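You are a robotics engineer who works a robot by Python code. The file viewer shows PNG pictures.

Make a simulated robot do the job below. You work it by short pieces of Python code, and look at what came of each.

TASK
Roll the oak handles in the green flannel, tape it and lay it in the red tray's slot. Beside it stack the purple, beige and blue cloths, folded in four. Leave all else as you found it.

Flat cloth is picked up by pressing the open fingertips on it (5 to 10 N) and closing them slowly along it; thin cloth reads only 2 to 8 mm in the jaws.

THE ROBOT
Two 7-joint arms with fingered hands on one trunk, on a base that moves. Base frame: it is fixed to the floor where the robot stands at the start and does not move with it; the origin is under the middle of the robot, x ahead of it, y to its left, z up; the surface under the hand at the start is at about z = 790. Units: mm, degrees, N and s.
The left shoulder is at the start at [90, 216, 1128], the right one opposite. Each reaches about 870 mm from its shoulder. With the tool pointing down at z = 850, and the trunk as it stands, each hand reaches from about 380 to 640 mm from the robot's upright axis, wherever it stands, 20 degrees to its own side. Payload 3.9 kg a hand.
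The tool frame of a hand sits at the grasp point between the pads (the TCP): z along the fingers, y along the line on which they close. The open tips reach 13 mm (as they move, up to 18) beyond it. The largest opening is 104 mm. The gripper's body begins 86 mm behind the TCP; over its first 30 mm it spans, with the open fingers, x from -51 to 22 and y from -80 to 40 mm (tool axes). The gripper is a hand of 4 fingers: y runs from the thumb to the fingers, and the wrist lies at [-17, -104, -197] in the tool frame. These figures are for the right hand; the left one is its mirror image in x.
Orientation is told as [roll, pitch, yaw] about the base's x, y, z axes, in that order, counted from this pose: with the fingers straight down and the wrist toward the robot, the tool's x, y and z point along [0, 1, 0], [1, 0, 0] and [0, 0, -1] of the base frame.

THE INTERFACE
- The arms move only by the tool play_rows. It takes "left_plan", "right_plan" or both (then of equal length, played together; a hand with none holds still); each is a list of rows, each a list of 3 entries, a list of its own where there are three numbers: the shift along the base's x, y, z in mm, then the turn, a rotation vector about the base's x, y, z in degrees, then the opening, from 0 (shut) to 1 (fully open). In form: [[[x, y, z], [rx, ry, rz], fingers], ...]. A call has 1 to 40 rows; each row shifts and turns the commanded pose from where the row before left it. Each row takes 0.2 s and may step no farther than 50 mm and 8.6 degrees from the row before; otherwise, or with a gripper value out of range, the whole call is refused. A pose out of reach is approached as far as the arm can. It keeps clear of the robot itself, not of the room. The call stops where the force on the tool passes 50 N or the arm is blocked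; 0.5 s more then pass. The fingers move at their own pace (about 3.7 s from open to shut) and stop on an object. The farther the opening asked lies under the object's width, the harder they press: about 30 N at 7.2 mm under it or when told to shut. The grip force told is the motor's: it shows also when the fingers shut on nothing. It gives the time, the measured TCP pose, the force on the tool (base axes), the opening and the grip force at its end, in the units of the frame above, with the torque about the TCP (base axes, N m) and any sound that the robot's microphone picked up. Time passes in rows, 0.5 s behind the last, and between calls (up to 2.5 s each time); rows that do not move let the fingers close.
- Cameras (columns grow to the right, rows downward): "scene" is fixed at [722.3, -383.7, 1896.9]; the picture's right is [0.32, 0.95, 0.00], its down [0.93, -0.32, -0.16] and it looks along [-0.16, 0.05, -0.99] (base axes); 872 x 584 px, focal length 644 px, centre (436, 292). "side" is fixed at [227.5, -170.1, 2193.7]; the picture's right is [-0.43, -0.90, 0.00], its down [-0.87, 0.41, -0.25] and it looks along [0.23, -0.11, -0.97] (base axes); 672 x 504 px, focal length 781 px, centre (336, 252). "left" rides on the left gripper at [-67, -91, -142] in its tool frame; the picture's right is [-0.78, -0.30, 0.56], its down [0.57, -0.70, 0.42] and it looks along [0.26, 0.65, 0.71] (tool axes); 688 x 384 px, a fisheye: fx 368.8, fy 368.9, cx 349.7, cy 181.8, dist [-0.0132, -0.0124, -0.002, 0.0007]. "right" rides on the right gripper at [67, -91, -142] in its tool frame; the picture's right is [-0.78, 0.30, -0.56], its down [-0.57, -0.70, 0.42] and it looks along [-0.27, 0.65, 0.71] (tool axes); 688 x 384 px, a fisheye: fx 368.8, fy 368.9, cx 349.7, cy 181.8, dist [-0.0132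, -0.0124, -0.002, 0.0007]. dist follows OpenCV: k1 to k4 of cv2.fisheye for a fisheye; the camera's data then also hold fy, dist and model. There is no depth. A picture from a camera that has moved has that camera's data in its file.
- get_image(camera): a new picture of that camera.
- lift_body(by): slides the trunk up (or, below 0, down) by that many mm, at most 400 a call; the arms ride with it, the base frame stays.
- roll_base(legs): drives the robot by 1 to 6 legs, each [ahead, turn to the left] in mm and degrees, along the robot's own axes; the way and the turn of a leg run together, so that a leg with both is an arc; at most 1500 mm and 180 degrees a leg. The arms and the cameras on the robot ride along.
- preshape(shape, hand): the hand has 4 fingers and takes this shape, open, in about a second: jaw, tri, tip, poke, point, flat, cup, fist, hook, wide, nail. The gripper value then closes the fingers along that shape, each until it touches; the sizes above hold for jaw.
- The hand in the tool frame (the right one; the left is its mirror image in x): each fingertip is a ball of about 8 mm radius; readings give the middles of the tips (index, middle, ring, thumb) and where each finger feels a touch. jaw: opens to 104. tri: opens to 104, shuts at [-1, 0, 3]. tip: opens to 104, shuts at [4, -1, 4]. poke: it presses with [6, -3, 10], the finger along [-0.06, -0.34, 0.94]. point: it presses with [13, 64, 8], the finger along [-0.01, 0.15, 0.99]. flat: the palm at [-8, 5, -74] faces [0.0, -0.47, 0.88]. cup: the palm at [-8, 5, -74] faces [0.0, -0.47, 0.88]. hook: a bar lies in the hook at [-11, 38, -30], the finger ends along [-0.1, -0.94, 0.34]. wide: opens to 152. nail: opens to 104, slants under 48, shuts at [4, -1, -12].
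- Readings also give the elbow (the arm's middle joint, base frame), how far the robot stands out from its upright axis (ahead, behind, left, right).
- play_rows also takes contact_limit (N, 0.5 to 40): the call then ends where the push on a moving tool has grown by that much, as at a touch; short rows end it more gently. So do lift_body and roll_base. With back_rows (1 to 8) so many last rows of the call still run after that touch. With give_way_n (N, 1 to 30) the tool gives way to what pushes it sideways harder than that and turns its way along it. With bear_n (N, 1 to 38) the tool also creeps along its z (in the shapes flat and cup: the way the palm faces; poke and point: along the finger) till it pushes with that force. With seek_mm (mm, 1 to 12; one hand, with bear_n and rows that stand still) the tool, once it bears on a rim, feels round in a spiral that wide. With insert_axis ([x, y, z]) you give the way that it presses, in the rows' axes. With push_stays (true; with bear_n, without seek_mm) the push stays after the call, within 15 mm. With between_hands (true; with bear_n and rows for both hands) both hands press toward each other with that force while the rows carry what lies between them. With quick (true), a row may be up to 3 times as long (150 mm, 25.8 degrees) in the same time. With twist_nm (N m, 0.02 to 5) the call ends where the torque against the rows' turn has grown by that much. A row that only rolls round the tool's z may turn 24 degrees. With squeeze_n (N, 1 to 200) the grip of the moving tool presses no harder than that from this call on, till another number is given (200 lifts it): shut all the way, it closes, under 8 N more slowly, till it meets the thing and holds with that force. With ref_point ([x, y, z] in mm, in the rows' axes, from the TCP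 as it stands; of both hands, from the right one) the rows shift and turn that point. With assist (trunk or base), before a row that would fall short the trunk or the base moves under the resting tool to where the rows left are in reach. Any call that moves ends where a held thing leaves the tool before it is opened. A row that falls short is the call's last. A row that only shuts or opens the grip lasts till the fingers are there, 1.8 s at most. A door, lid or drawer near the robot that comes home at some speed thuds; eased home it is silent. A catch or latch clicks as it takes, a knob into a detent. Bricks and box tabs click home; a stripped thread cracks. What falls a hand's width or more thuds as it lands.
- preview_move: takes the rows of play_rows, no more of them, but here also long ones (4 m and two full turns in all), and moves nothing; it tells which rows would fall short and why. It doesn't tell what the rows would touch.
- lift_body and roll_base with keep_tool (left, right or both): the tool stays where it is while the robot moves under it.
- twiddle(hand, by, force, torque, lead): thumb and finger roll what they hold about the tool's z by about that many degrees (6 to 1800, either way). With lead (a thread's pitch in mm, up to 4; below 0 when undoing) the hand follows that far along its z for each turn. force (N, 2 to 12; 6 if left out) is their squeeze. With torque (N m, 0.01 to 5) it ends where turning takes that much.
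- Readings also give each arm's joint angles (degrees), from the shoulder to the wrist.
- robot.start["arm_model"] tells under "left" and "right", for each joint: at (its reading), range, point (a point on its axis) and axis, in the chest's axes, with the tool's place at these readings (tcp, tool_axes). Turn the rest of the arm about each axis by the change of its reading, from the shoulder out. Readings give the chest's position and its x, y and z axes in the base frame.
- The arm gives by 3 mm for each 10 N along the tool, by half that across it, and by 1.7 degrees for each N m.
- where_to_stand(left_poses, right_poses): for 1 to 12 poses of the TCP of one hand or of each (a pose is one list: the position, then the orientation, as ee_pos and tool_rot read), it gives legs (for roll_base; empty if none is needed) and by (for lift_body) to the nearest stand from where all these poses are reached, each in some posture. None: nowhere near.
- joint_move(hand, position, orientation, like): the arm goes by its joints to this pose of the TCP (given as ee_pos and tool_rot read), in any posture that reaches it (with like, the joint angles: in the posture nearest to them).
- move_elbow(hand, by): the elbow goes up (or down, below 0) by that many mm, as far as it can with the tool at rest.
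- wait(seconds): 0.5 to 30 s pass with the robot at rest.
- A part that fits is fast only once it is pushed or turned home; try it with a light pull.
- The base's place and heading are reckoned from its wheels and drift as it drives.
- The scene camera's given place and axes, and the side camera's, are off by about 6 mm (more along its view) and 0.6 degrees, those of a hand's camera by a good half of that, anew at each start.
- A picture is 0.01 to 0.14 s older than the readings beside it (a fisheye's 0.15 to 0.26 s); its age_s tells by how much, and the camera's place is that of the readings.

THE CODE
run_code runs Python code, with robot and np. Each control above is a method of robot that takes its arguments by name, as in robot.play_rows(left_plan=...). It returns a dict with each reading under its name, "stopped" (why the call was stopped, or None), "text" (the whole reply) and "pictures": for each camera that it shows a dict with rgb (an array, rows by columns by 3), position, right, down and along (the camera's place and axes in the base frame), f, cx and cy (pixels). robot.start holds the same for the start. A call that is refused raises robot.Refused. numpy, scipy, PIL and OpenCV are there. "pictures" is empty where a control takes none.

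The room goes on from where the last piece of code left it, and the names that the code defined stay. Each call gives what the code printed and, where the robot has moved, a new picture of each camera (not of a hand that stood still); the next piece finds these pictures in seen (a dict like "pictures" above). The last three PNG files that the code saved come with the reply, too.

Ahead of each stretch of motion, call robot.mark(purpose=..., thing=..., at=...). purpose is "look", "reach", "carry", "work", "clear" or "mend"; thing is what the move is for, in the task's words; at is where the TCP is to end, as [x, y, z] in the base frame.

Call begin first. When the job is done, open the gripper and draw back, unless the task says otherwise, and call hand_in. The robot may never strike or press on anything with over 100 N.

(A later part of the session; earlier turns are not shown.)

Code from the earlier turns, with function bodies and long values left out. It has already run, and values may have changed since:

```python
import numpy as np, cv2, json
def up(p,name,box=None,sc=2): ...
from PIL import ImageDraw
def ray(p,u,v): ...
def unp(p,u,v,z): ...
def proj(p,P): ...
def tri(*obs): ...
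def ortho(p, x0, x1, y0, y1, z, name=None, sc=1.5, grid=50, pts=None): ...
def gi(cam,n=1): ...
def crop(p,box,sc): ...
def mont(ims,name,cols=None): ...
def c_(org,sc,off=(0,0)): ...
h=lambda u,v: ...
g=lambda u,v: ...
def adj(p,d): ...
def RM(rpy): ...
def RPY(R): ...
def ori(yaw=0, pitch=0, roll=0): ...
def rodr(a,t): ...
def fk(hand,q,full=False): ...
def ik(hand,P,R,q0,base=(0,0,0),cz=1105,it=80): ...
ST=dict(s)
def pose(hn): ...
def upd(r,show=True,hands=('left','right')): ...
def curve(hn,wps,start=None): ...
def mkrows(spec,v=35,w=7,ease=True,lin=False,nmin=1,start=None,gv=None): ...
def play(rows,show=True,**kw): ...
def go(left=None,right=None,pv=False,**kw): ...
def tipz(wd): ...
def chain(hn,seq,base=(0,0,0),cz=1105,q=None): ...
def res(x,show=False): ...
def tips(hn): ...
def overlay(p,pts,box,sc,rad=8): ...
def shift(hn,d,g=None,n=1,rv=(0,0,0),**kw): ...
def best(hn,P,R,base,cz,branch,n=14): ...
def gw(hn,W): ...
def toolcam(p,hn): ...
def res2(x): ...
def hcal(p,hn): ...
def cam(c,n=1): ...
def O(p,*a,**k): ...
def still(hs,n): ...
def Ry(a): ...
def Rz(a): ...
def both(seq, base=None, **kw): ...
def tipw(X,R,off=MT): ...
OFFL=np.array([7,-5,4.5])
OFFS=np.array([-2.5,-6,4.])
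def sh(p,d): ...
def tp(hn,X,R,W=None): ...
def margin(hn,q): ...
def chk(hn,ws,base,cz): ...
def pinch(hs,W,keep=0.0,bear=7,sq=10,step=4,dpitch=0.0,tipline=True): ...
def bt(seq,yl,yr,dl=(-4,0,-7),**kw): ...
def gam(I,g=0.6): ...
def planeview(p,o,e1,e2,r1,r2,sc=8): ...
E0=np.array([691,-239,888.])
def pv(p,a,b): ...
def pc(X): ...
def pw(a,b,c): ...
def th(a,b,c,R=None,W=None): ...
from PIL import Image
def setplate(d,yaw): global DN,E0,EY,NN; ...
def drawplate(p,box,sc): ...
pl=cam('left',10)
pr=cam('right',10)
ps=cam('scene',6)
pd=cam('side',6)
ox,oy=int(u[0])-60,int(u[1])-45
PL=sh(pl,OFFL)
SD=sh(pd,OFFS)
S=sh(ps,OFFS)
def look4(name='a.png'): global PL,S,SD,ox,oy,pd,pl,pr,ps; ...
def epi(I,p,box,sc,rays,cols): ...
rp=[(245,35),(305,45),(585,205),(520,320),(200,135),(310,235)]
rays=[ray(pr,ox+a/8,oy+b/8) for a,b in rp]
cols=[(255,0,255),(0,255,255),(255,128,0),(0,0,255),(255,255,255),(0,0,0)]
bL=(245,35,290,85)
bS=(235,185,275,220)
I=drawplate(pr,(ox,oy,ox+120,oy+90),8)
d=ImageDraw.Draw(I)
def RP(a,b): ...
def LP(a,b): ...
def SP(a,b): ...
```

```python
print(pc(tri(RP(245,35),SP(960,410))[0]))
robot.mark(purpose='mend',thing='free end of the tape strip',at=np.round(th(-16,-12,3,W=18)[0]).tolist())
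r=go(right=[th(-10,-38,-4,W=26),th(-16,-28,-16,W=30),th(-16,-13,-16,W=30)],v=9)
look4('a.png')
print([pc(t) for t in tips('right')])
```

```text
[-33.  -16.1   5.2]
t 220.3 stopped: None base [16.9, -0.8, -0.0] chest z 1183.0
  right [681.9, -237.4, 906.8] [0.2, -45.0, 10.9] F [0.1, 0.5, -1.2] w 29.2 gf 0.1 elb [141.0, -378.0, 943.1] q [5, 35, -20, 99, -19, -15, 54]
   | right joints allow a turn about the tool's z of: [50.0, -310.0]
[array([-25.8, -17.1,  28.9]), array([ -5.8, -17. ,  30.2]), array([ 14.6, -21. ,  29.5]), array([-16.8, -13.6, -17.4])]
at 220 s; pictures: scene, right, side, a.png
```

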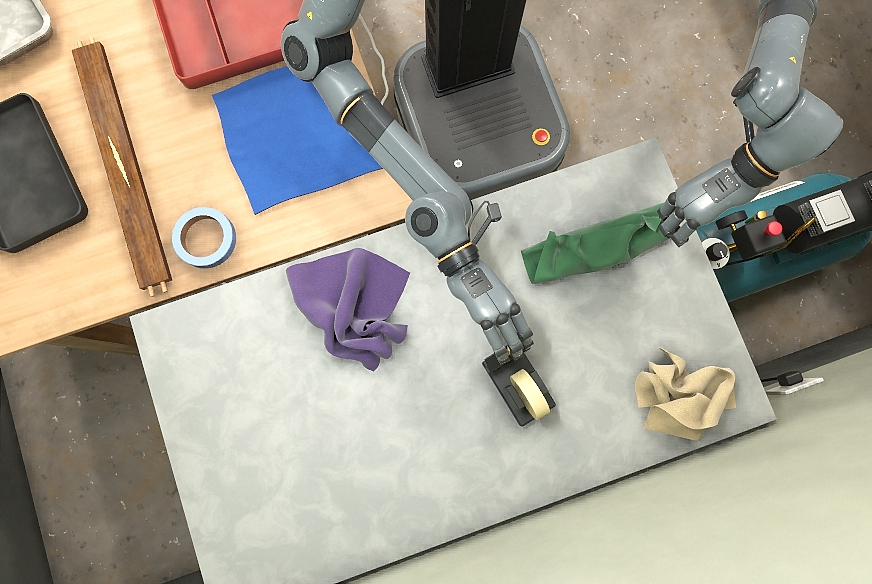

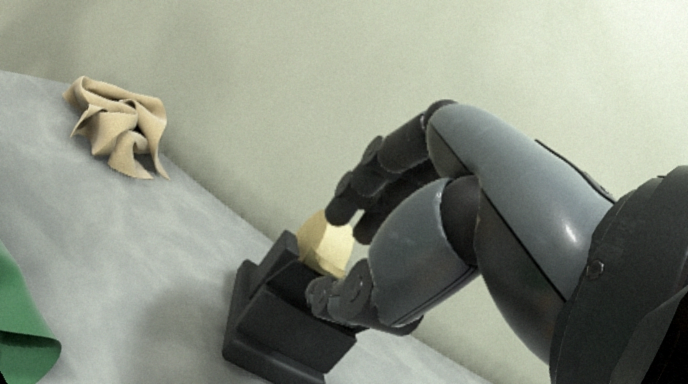

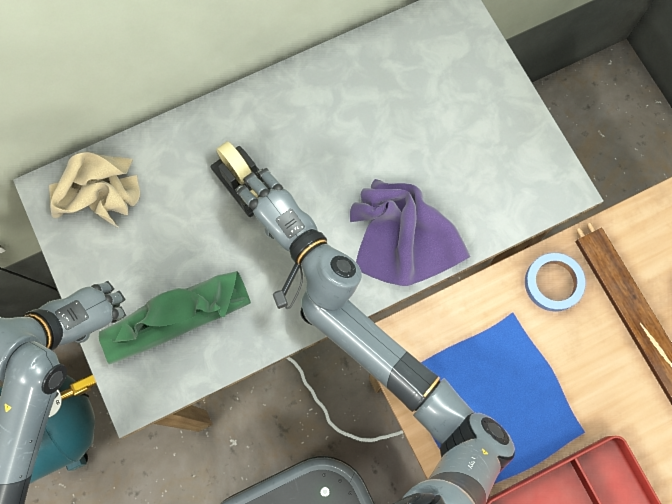

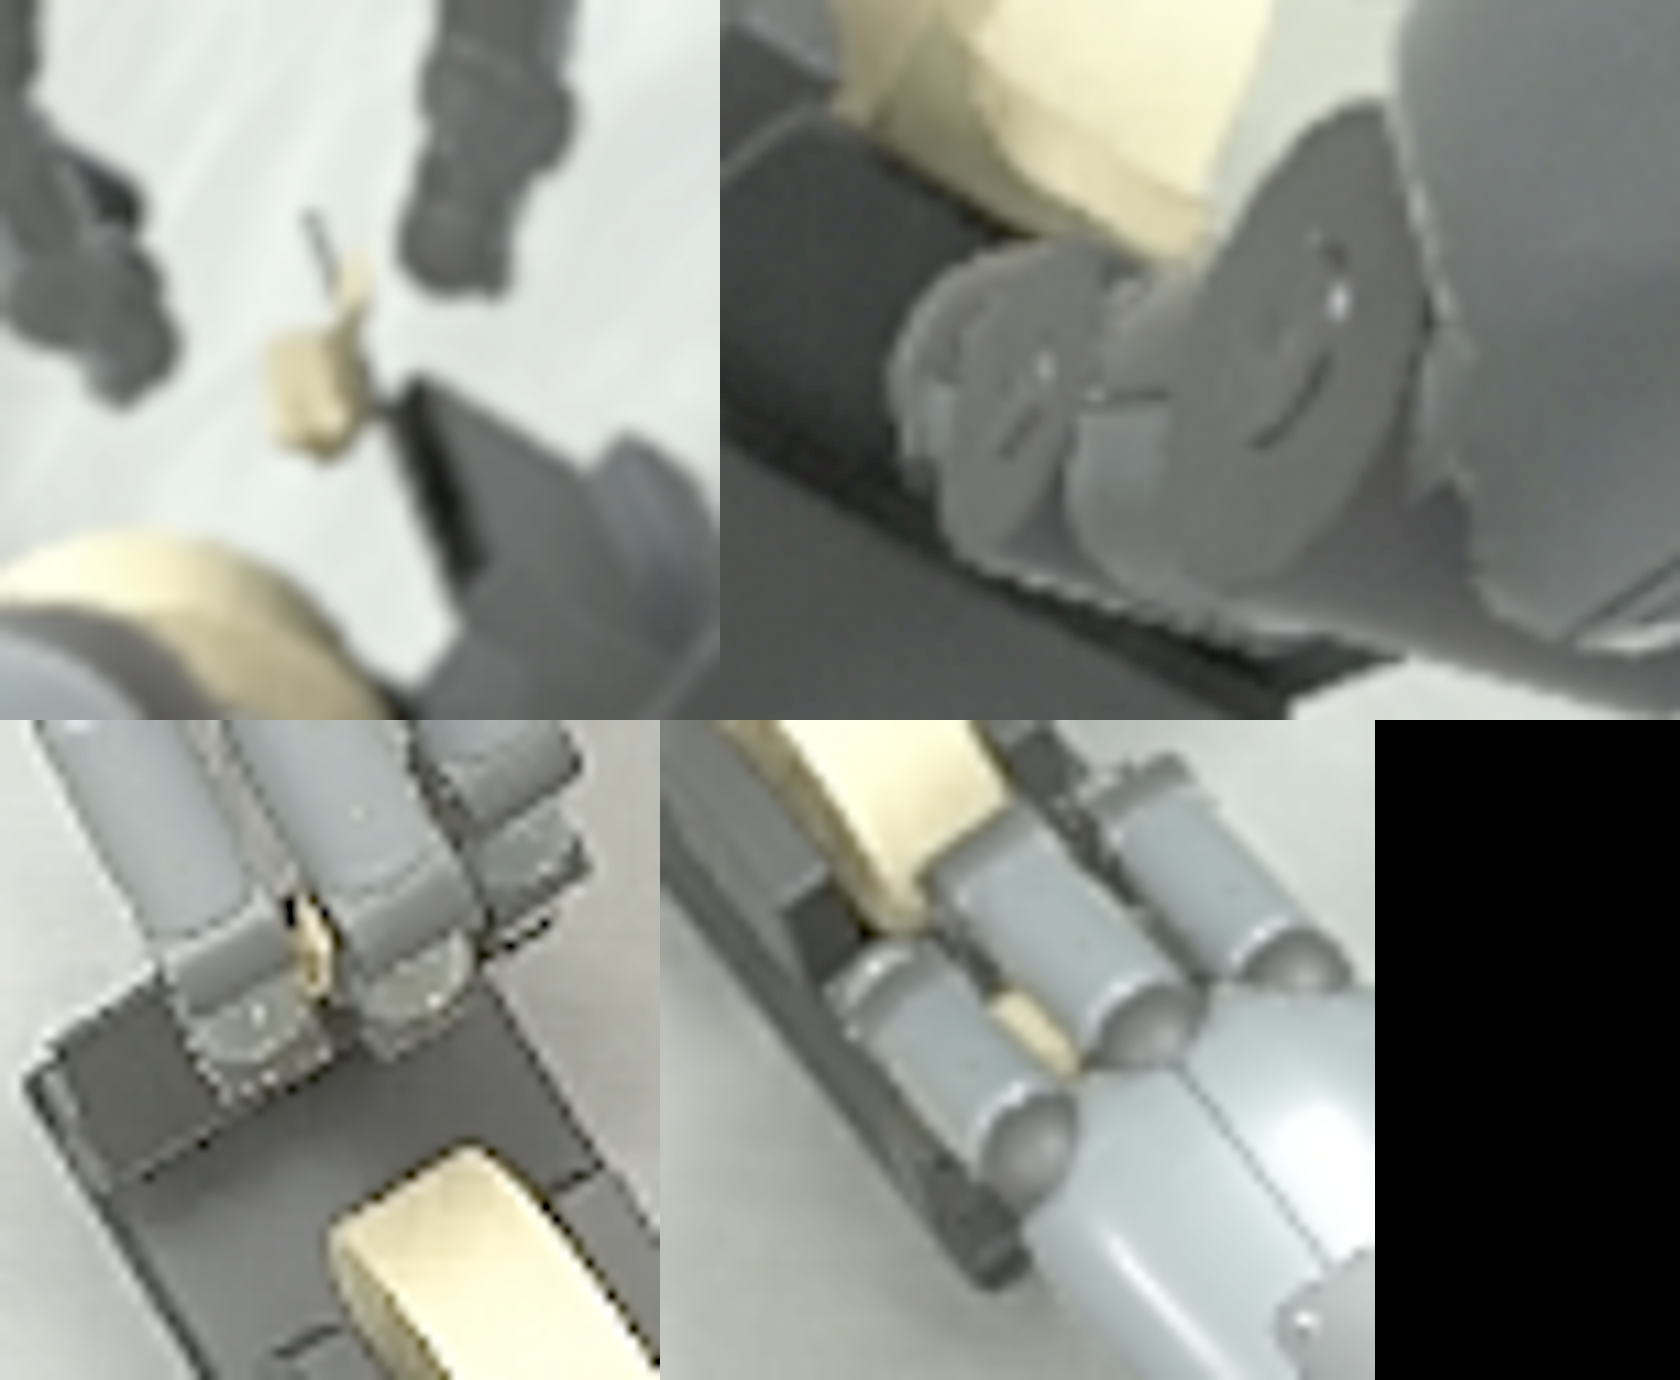

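```python
def tri2(r1,r2):
    A=np.zeros((3,3));b=np.zeros(3)
    for o,d in (r1,r2):
        M=np.eye(3)-np.outer(d,d);A+=M;b+=M@o
    X=np.linalg.solve(A,b);return X,np.linalg.norm((np.eye(3)-np.outer(r1[1],r1[1]))@(X-r1[0]))
for nm,k,ab in [('spike',0,(215,15)),('black',5,(285,150)),('white',4,(150,120)),('fold r',2,(488,205)),('cyan',1,(255,50))]:
    X,e=tri2(rays[k],ray(*RP(*ab)));print(nm,pc(X),round(e,1))
bx=(ox,oy-15,ox+80,oy+50)
I=epi(crop(pr,bx,14),pr,bx,14,rays,cols);I.save('a.png')
```

```text
spike [-27.2  -0.4  12.3] 0.3
black [-22.4 -11.5  -2. ] 1.2
white [-25.3   8.9   8.4] 0.0
fold r [ 4.8 14.9 21.6] 0.3
cyan [-20.7   8.1  17.9] 0.6
at 220 s; pictures: a.png
```

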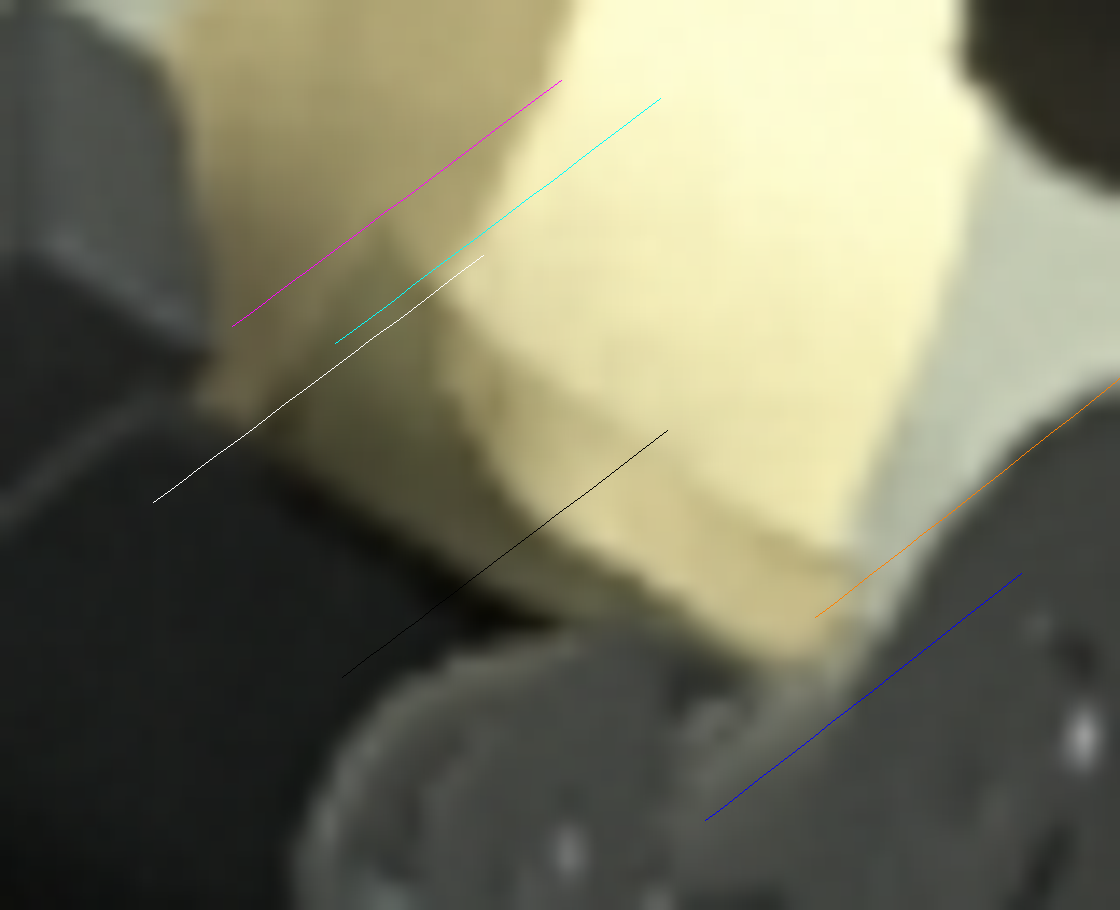

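```python
r=go(right=[th(-13,-11.5,-8,W=26),th(-13,-11.5,0,W=20),th(-13,-9.5,8,W=16)],v=5,contact_limit=2.5)
look4('a.png')
print([pc(t) for t in tips('right')])
```

```text
t 221.8 stopped: stopped in row 5 (right hand): the force on the tool changed by as much as was asked; the commanded pose now lies on the row's line, as far along as the tool got base [16.9, -0.8, -0.0] chest z 1183.0
  right [689.8, -240.0, 910.6] [-0.3, -44.8, 11.3] F [0.1, 0.9, -1.7] w 18.2 gf 8.5 elb [150.0, -382.0, 948.0] q [7, 36, -21, 98, -18, -15, 54]
   | right joints allow a turn about the tool's z of: [50.0, -310.0]
   | stopped in row 5 (right hand): the force on the tool changed by as much as was asked; the commanded pose now lies on the row's line, as far along as the tool got
[array([-20.4, -14.8,  30.9]), array([ -1.6, -15.3,  31.4]), array([ 18.6, -18.8,  29. ]), array([-12.2, -13.3,   3.8])]
at 222 s; pictures: scene, right, side, a.png
```

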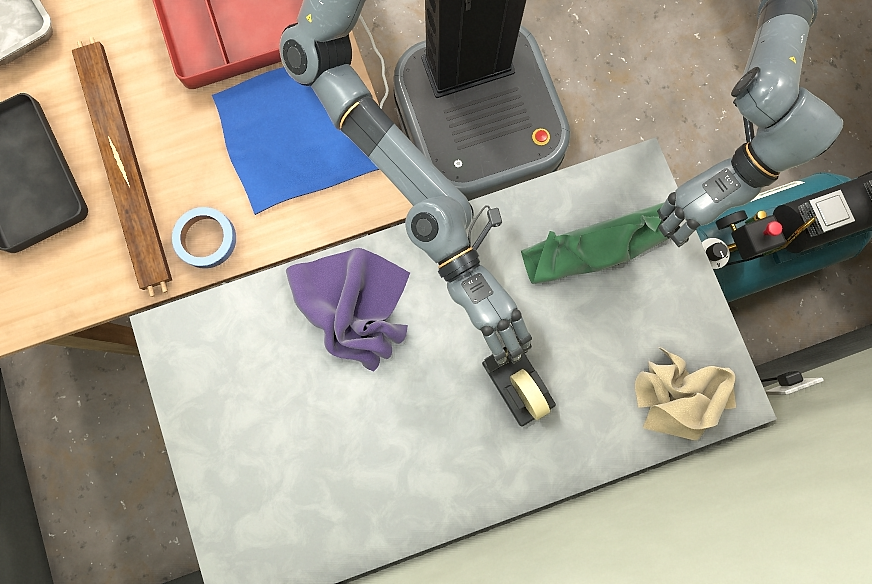

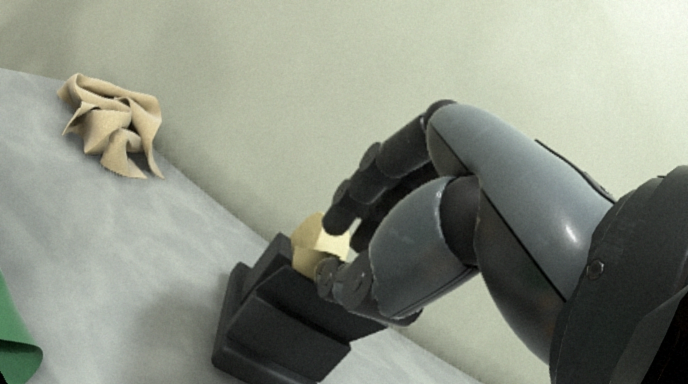

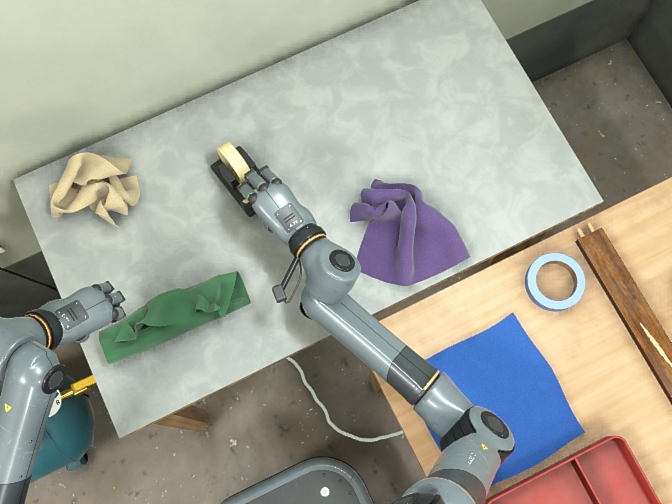

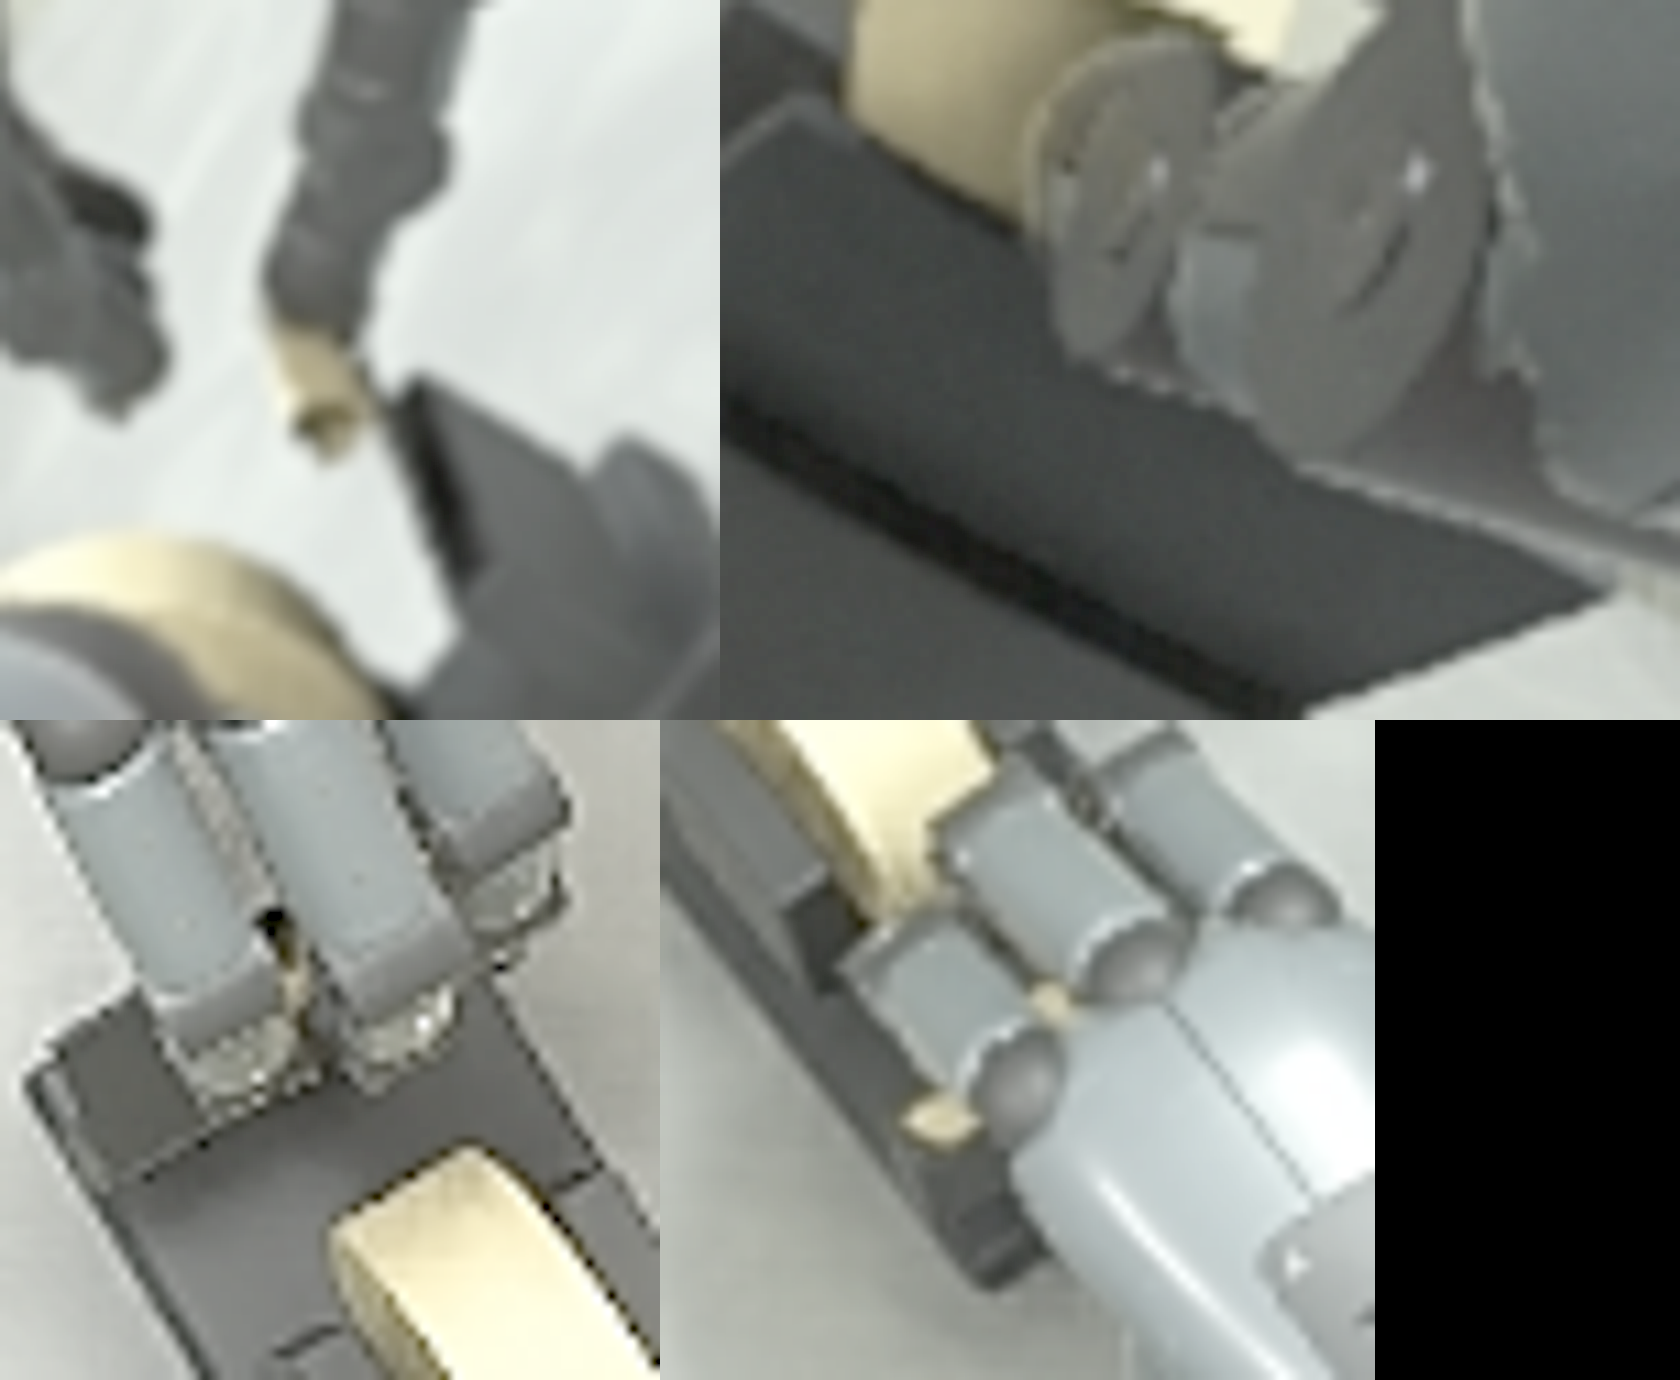

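```python
print(ST['right_fingertips'])
bx=(275,195,385,300)
I=gam(crop(pr,bx,9),0.8);d=ImageDraw.Draw(I)
for t in tips('right'):
    q=proj(pr,t);d.ellipse([(q[0]-bx[0])*9-4,(q[1]-bx[1])*9-4,(q[0]-bx[0])*9+4,(q[1]-bx[1])*9+4],outline=(255,0,0))
mont([I,gam(crop(pl,(240,35,290,85),16),0.8)],'a.png')
```

```text
[[7.8, 15.7, 3.7], [-11.0, 16.2, 3.3], [-31.2, 14.1, -0.4], [-0.3, -11.5, 2.5]]
at 222 s; pictures: a.png
```

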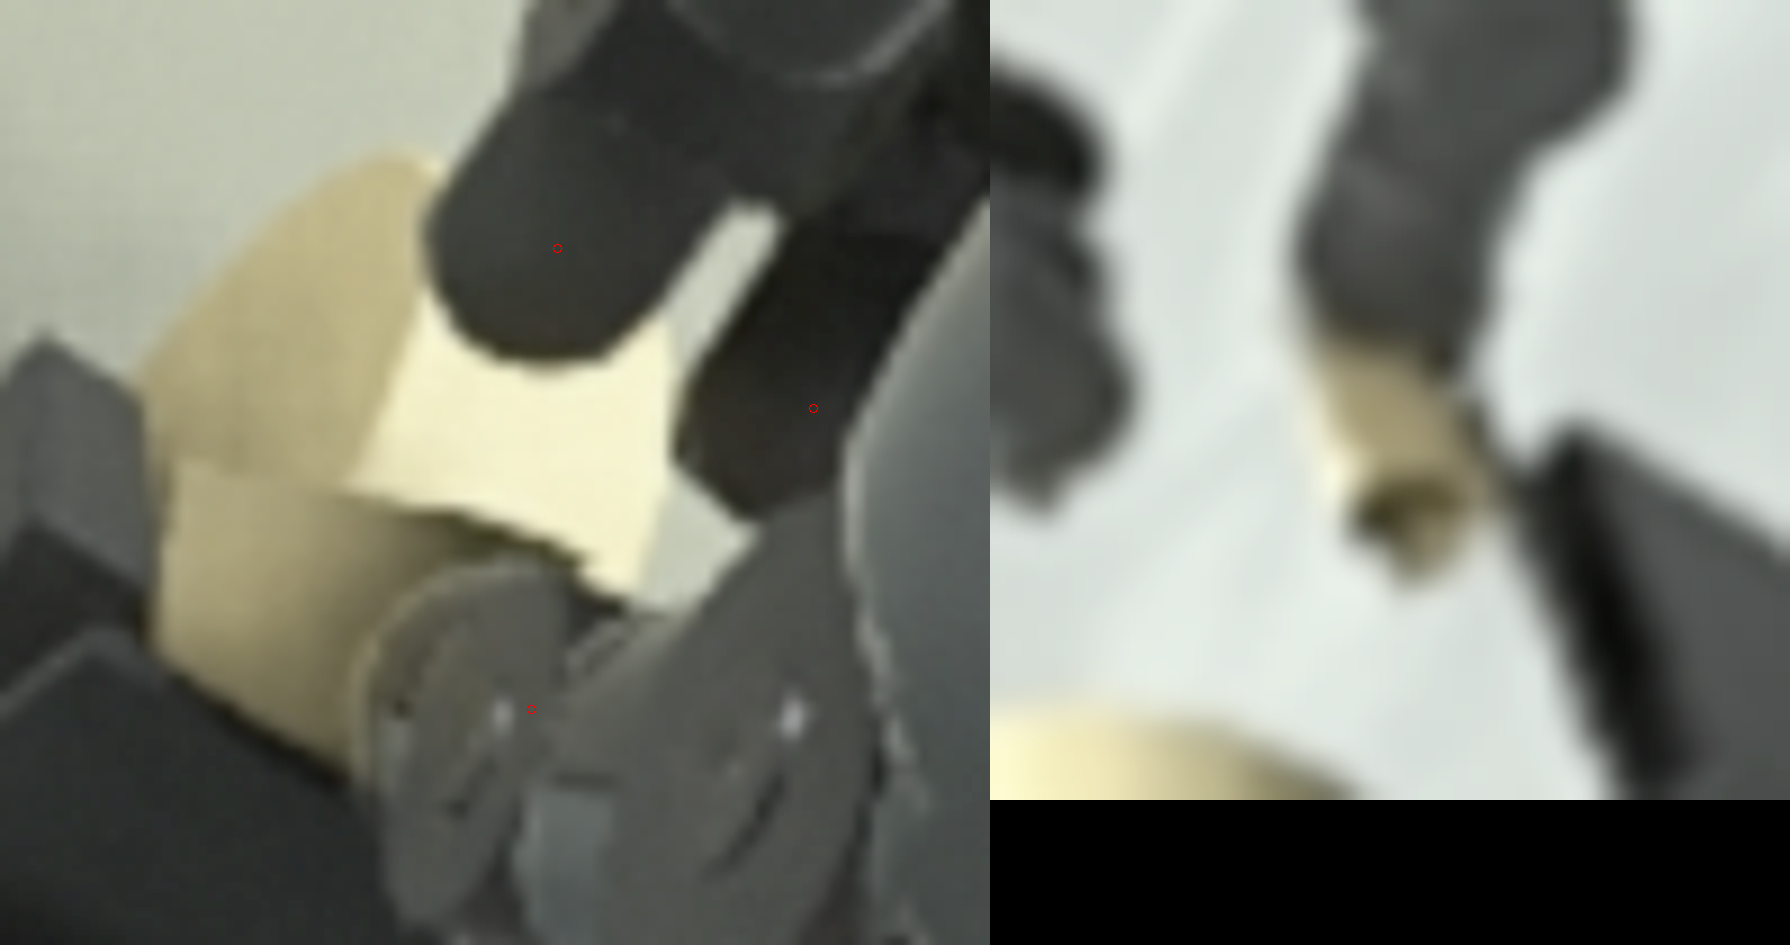

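```python
RV=ori(11,-18,0)
r=go(right=[th(-13.5,-10,8,R=ori(11,-33,0),W=16),th(-13.5,-5.5,12,R=RV,W=14)],v=3,w=4,contact_limit=3)
def look2(name='a.png'):
    global pl,pr,ps,pd,PL,S,SD
    pl=cam('left',10); pr=cam('right',10);PL=sh(pl,OFFL)
    bx=(275,195,385,300)
    I=gam(crop(pr,bx,8),0.8);d=ImageDraw.Draw(I)
    for t in tips('right'):
        q=proj(pr,t);d.ellipse([(q[0]-bx[0])*8-4,(q[1]-bx[1])*8-4,(q[0]-bx[0])*8+4,(q[1]-bx[1])*8+4],outline=(255,0,0))
    q=proj(PL,pose('right')[0]);q=q.astype(int)
    mont([I,gam(crop(pl,(q[0]-30,q[1]-25,q[0]+35,q[1]+40),13),0.8)],name)
look2()
print([pc(t) for t in tips('right')])
```

```text
t 223.5 stopped: stopped in row 5 (right hand): the force on the tool changed by as much as was asked; the commanded pose now lies on the row's line, as far along as the tool got base [16.9, -0.8, -0.1] chest z 1183.0
  right [696.7, -237.7, 912.3] [-0.1, -36.2, 11.1] F [-4.2, -0.3, -2.4] w 16.1 gf 0.0 elb [180.9, -421.0, 991.0] q [15, 47, -30, 100, -4, -25, 56]
   | right_touch: [-, -, -, [-6.0, -20.5, 12.0]]
   | right joints allow a turn about the tool's z of: [200.0, -320.0]
   | stopped in row 5 (right hand): the force on the tool changed by as much as was asked; the commanded pose now lies on the row's line, as far along as the tool got
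[array([-21.3,  -9.3,  37.1]), array([-2.4, -9.8, 38.1]), array([ 17.3, -12.2,  37.5]), array([-13.1, -11. ,   2.8])]
at 224 s; pictures: scene, right, side, a.png
```

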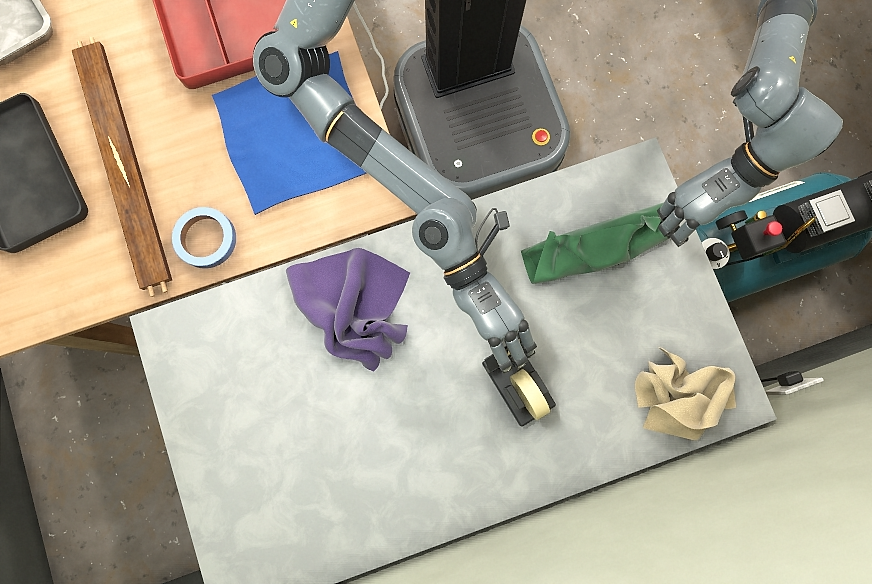

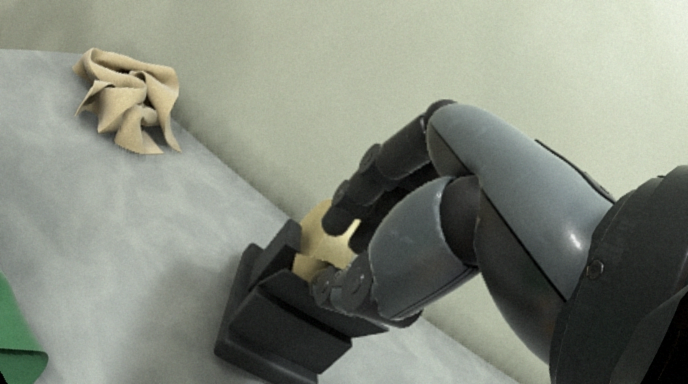

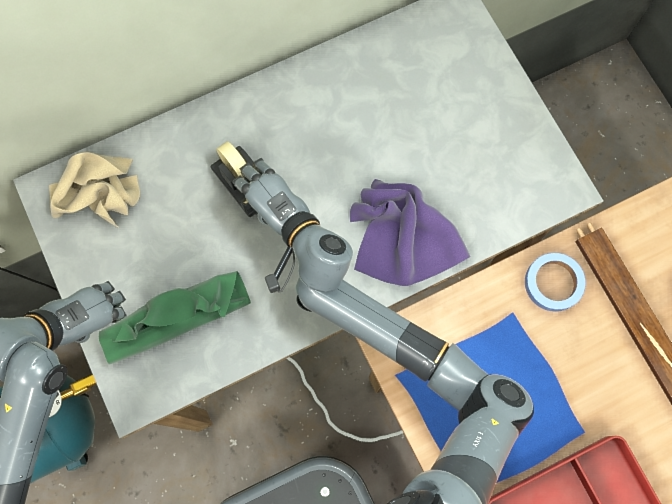

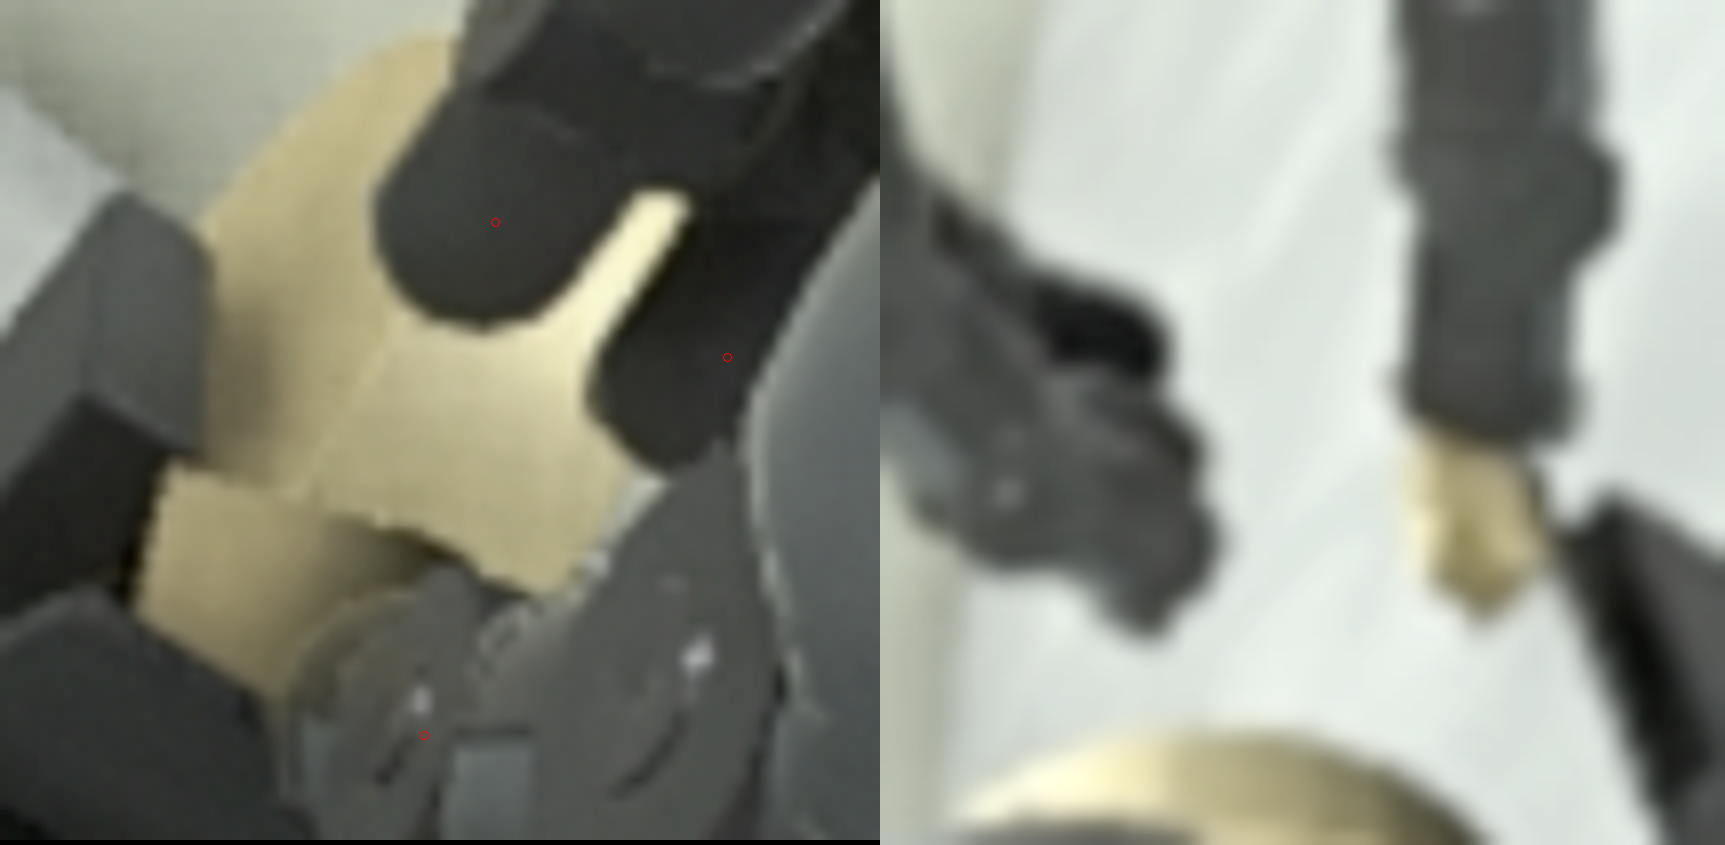

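```python
r=go(right=[th(-13.5,-13.5,7,R=ori(11,-34,0),W=16),th(-13.5,-11,13,R=ori(11,-27,0),W=16),th(-13.5,-5.5,14.5,R=ori(11,-20,0),W=16)],v=3,w=4,contact_limit=5)
look2()
print([pc(t) for t in tips('right')])
```

```text
t 225.5 stopped: None base [16.9, -0.8, -0.0] chest z 1183.0
  right [710.7, -234.7, 909.5] [0.1, -20.4, 11.0] F [0.0, 0.3, -0.6] w 16.6 gf 0.0 elb [238.1, -440.0, 1054.9] q [31, 57, -42, 100, 24, -39, 48]
   | right joints allow a turn about the tool's z of: [170.0, -30.0]
[array([-21.6,   6.5,  43.9]), array([-2.2,  6.1, 45.5]), array([17. ,  3.3, 45.7]), array([-14.4,  -5.4,  14.2])]
at 226 s; pictures: scene, right, side, a.png
```

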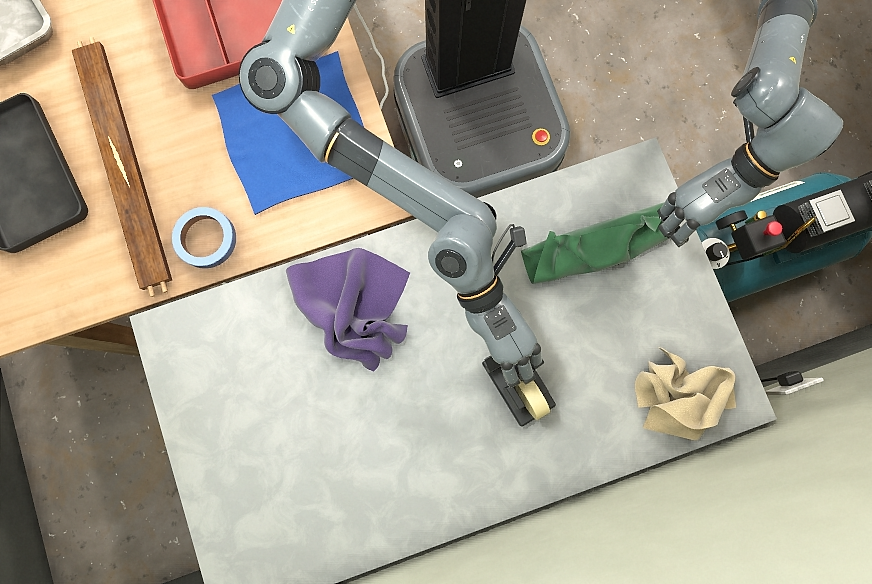

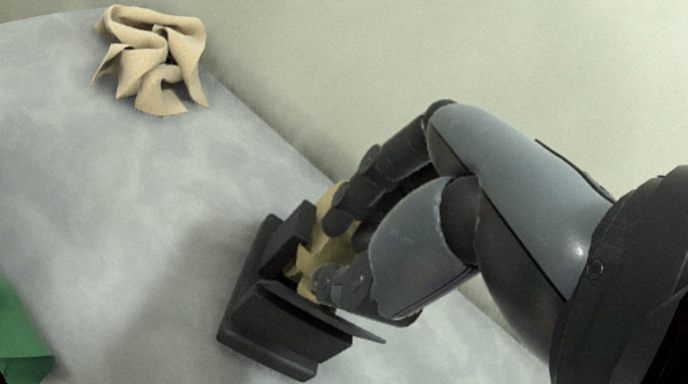

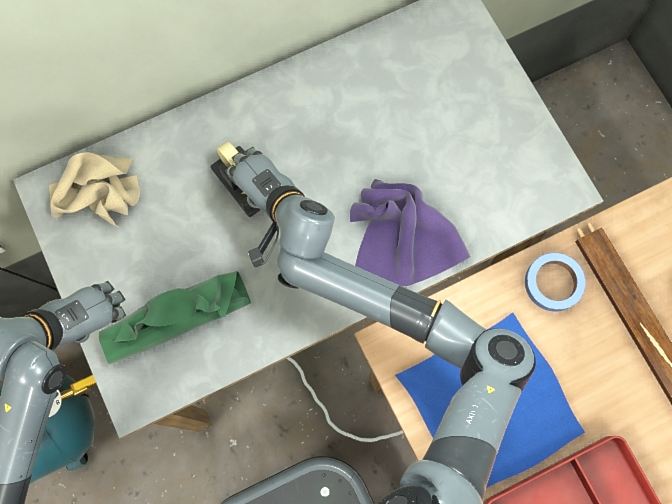

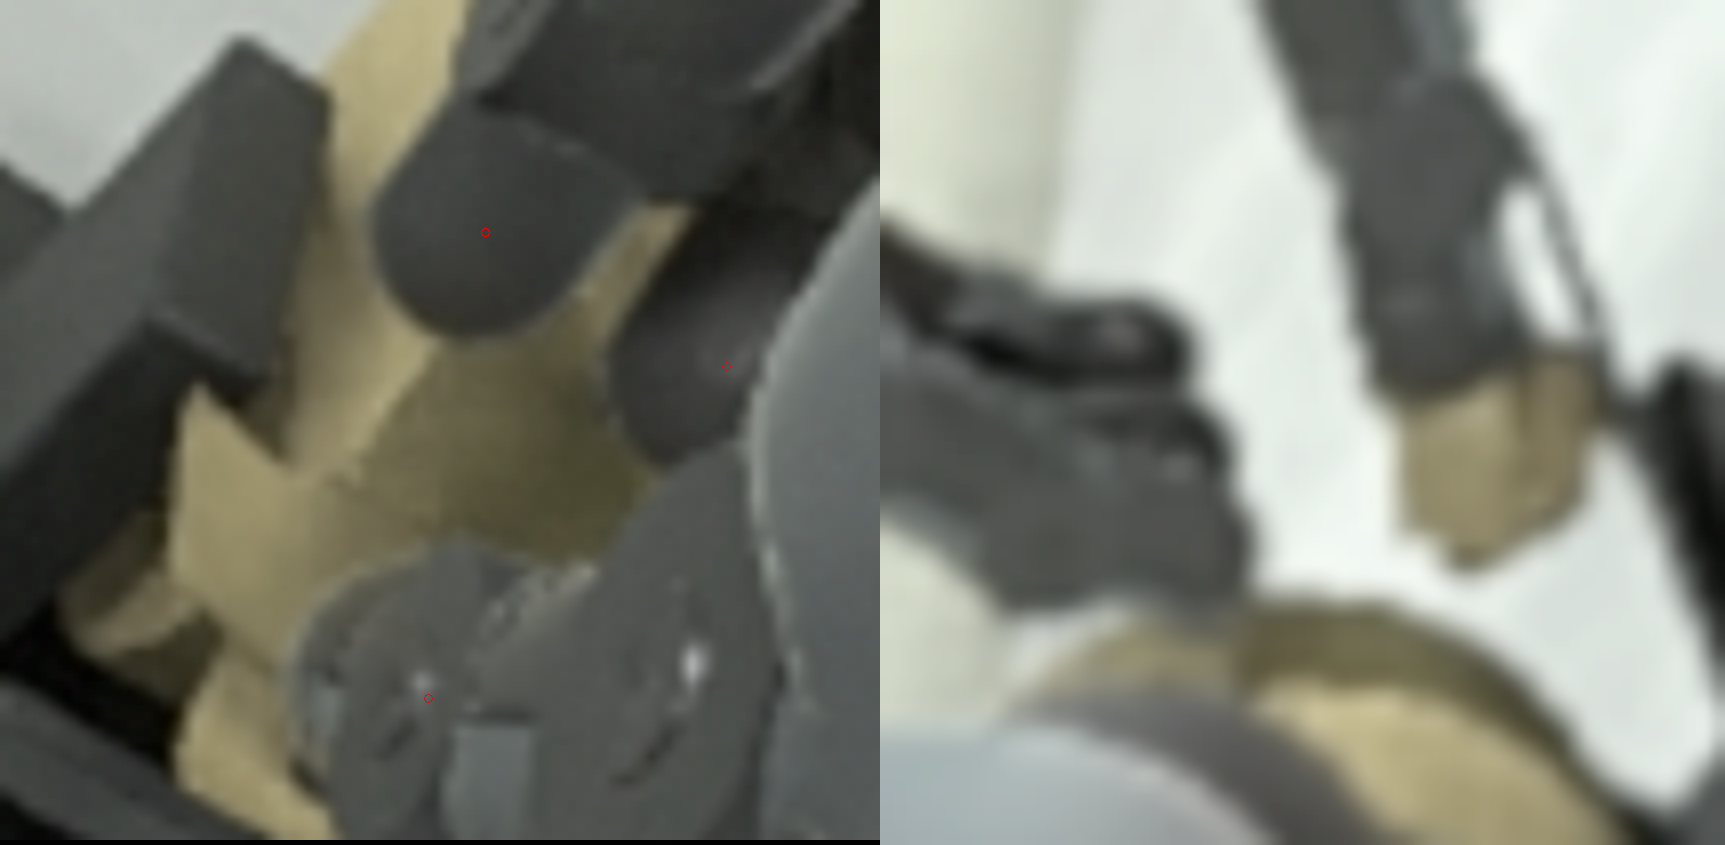

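```python
pr=cam('right',20);pl=cam('left',16);PL=sh(pl,OFFL);pd=cam('side',8);SD=sh(pd,OFFS)
def enh(I,lo=20,hi=200):
    a=(np.array(I).astype(float)-lo)/(hi-lo);return Image.fromarray((255*np.clip(a,0,1)**0.8).astype(np.uint8))
bx=(285,235,350,315)
q=proj(PL,pw(-14,5,12)).astype(int);bL=(q[0]-22,q[1]-22,q[0]+22,q[1]+28)
mont([enh(crop(pr,bx,12),20,170),enh(crop(pl,bL,19),40,230)],'a.png')
print(pc(pr['position']),bL)
```

```text
[ -79.3 -169.4   -8.3] (np.int64(239), np.int64(37), np.int64(283), np.int64(87))
at 226 s; pictures: a.png
```

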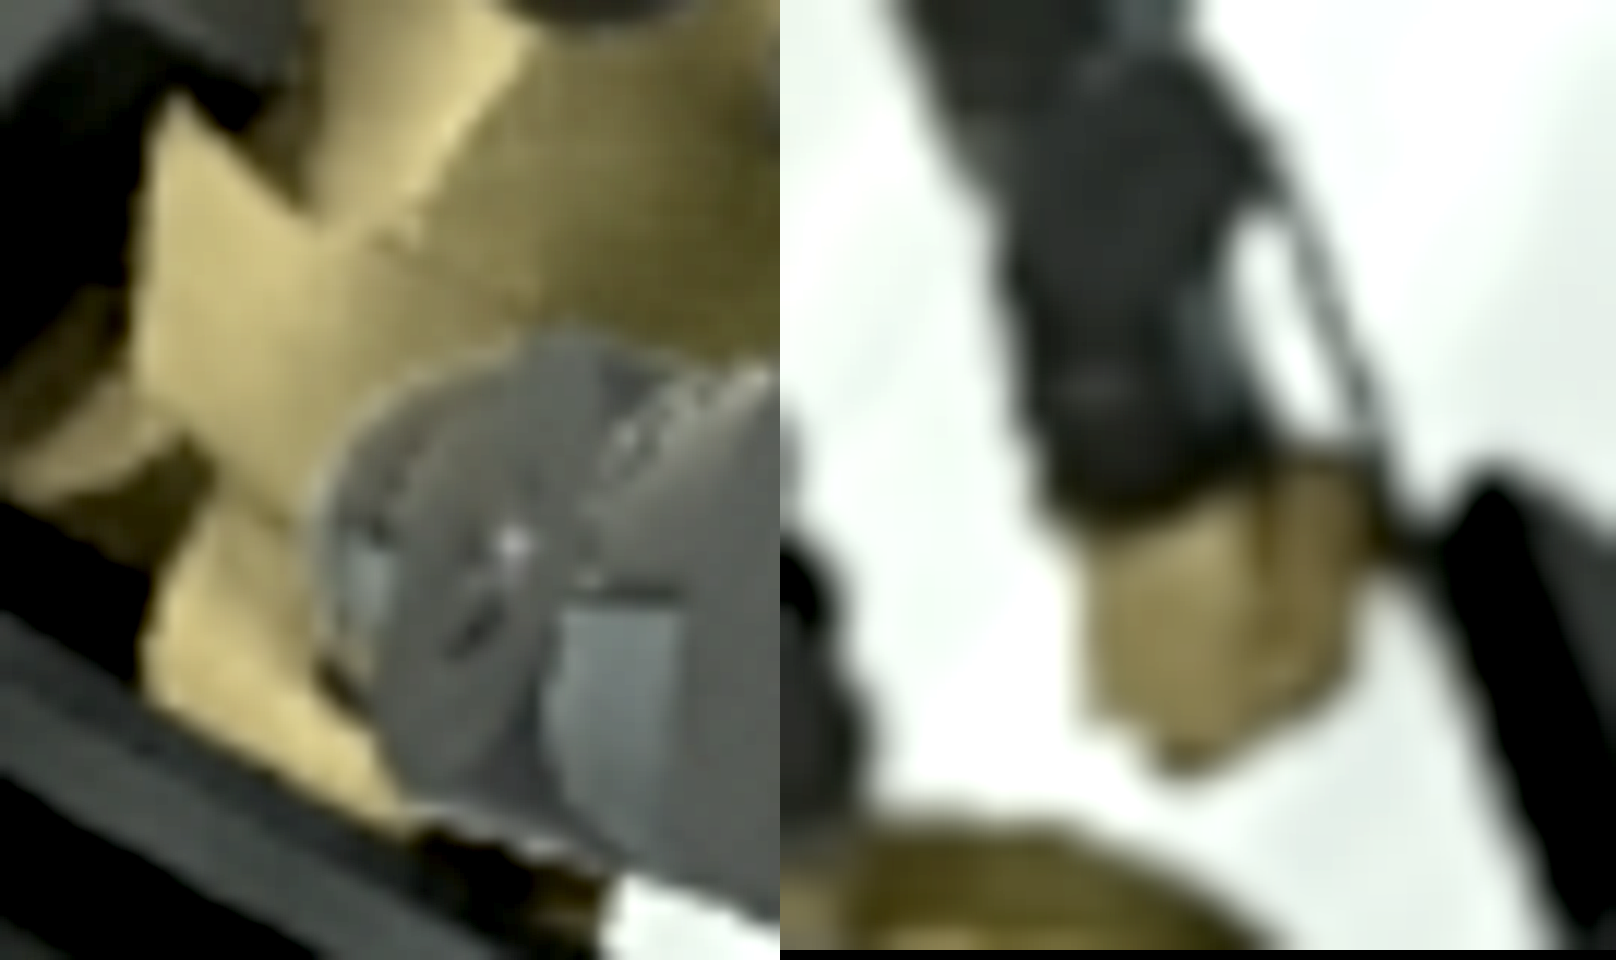

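```python
r=go(right=[th(-13.5,-22,15,R=ori(11,-30,0),W=16)],v=3.5,w=4,contact_limit=3)
look2()
print([pc(t) for t in tips('right')])
```

```text
t 227.6 stopped: None base [16.9, -0.8, -0.0] chest z 1183.0
  right [698.1, -236.9, 925.7] [0.0, -29.8, 10.9] F [-0.1, 0.4, -1.0] w 16.6 gf 0.1 elb [202.9, -442.1, 1027.0] q [21, 55, -35, 104, 8, -33, 54]
   | right joints allow a turn about the tool's z of: [190.0, -30.0]
[array([-21.8, -16.4,  45.5]), array([ -2.4, -17.1,  46.9]), array([ 16.8, -19.9,  46.8]), array([-14.6, -23.2,  14.2])]
at 228 s; pictures: scene, right, side, a.png
```

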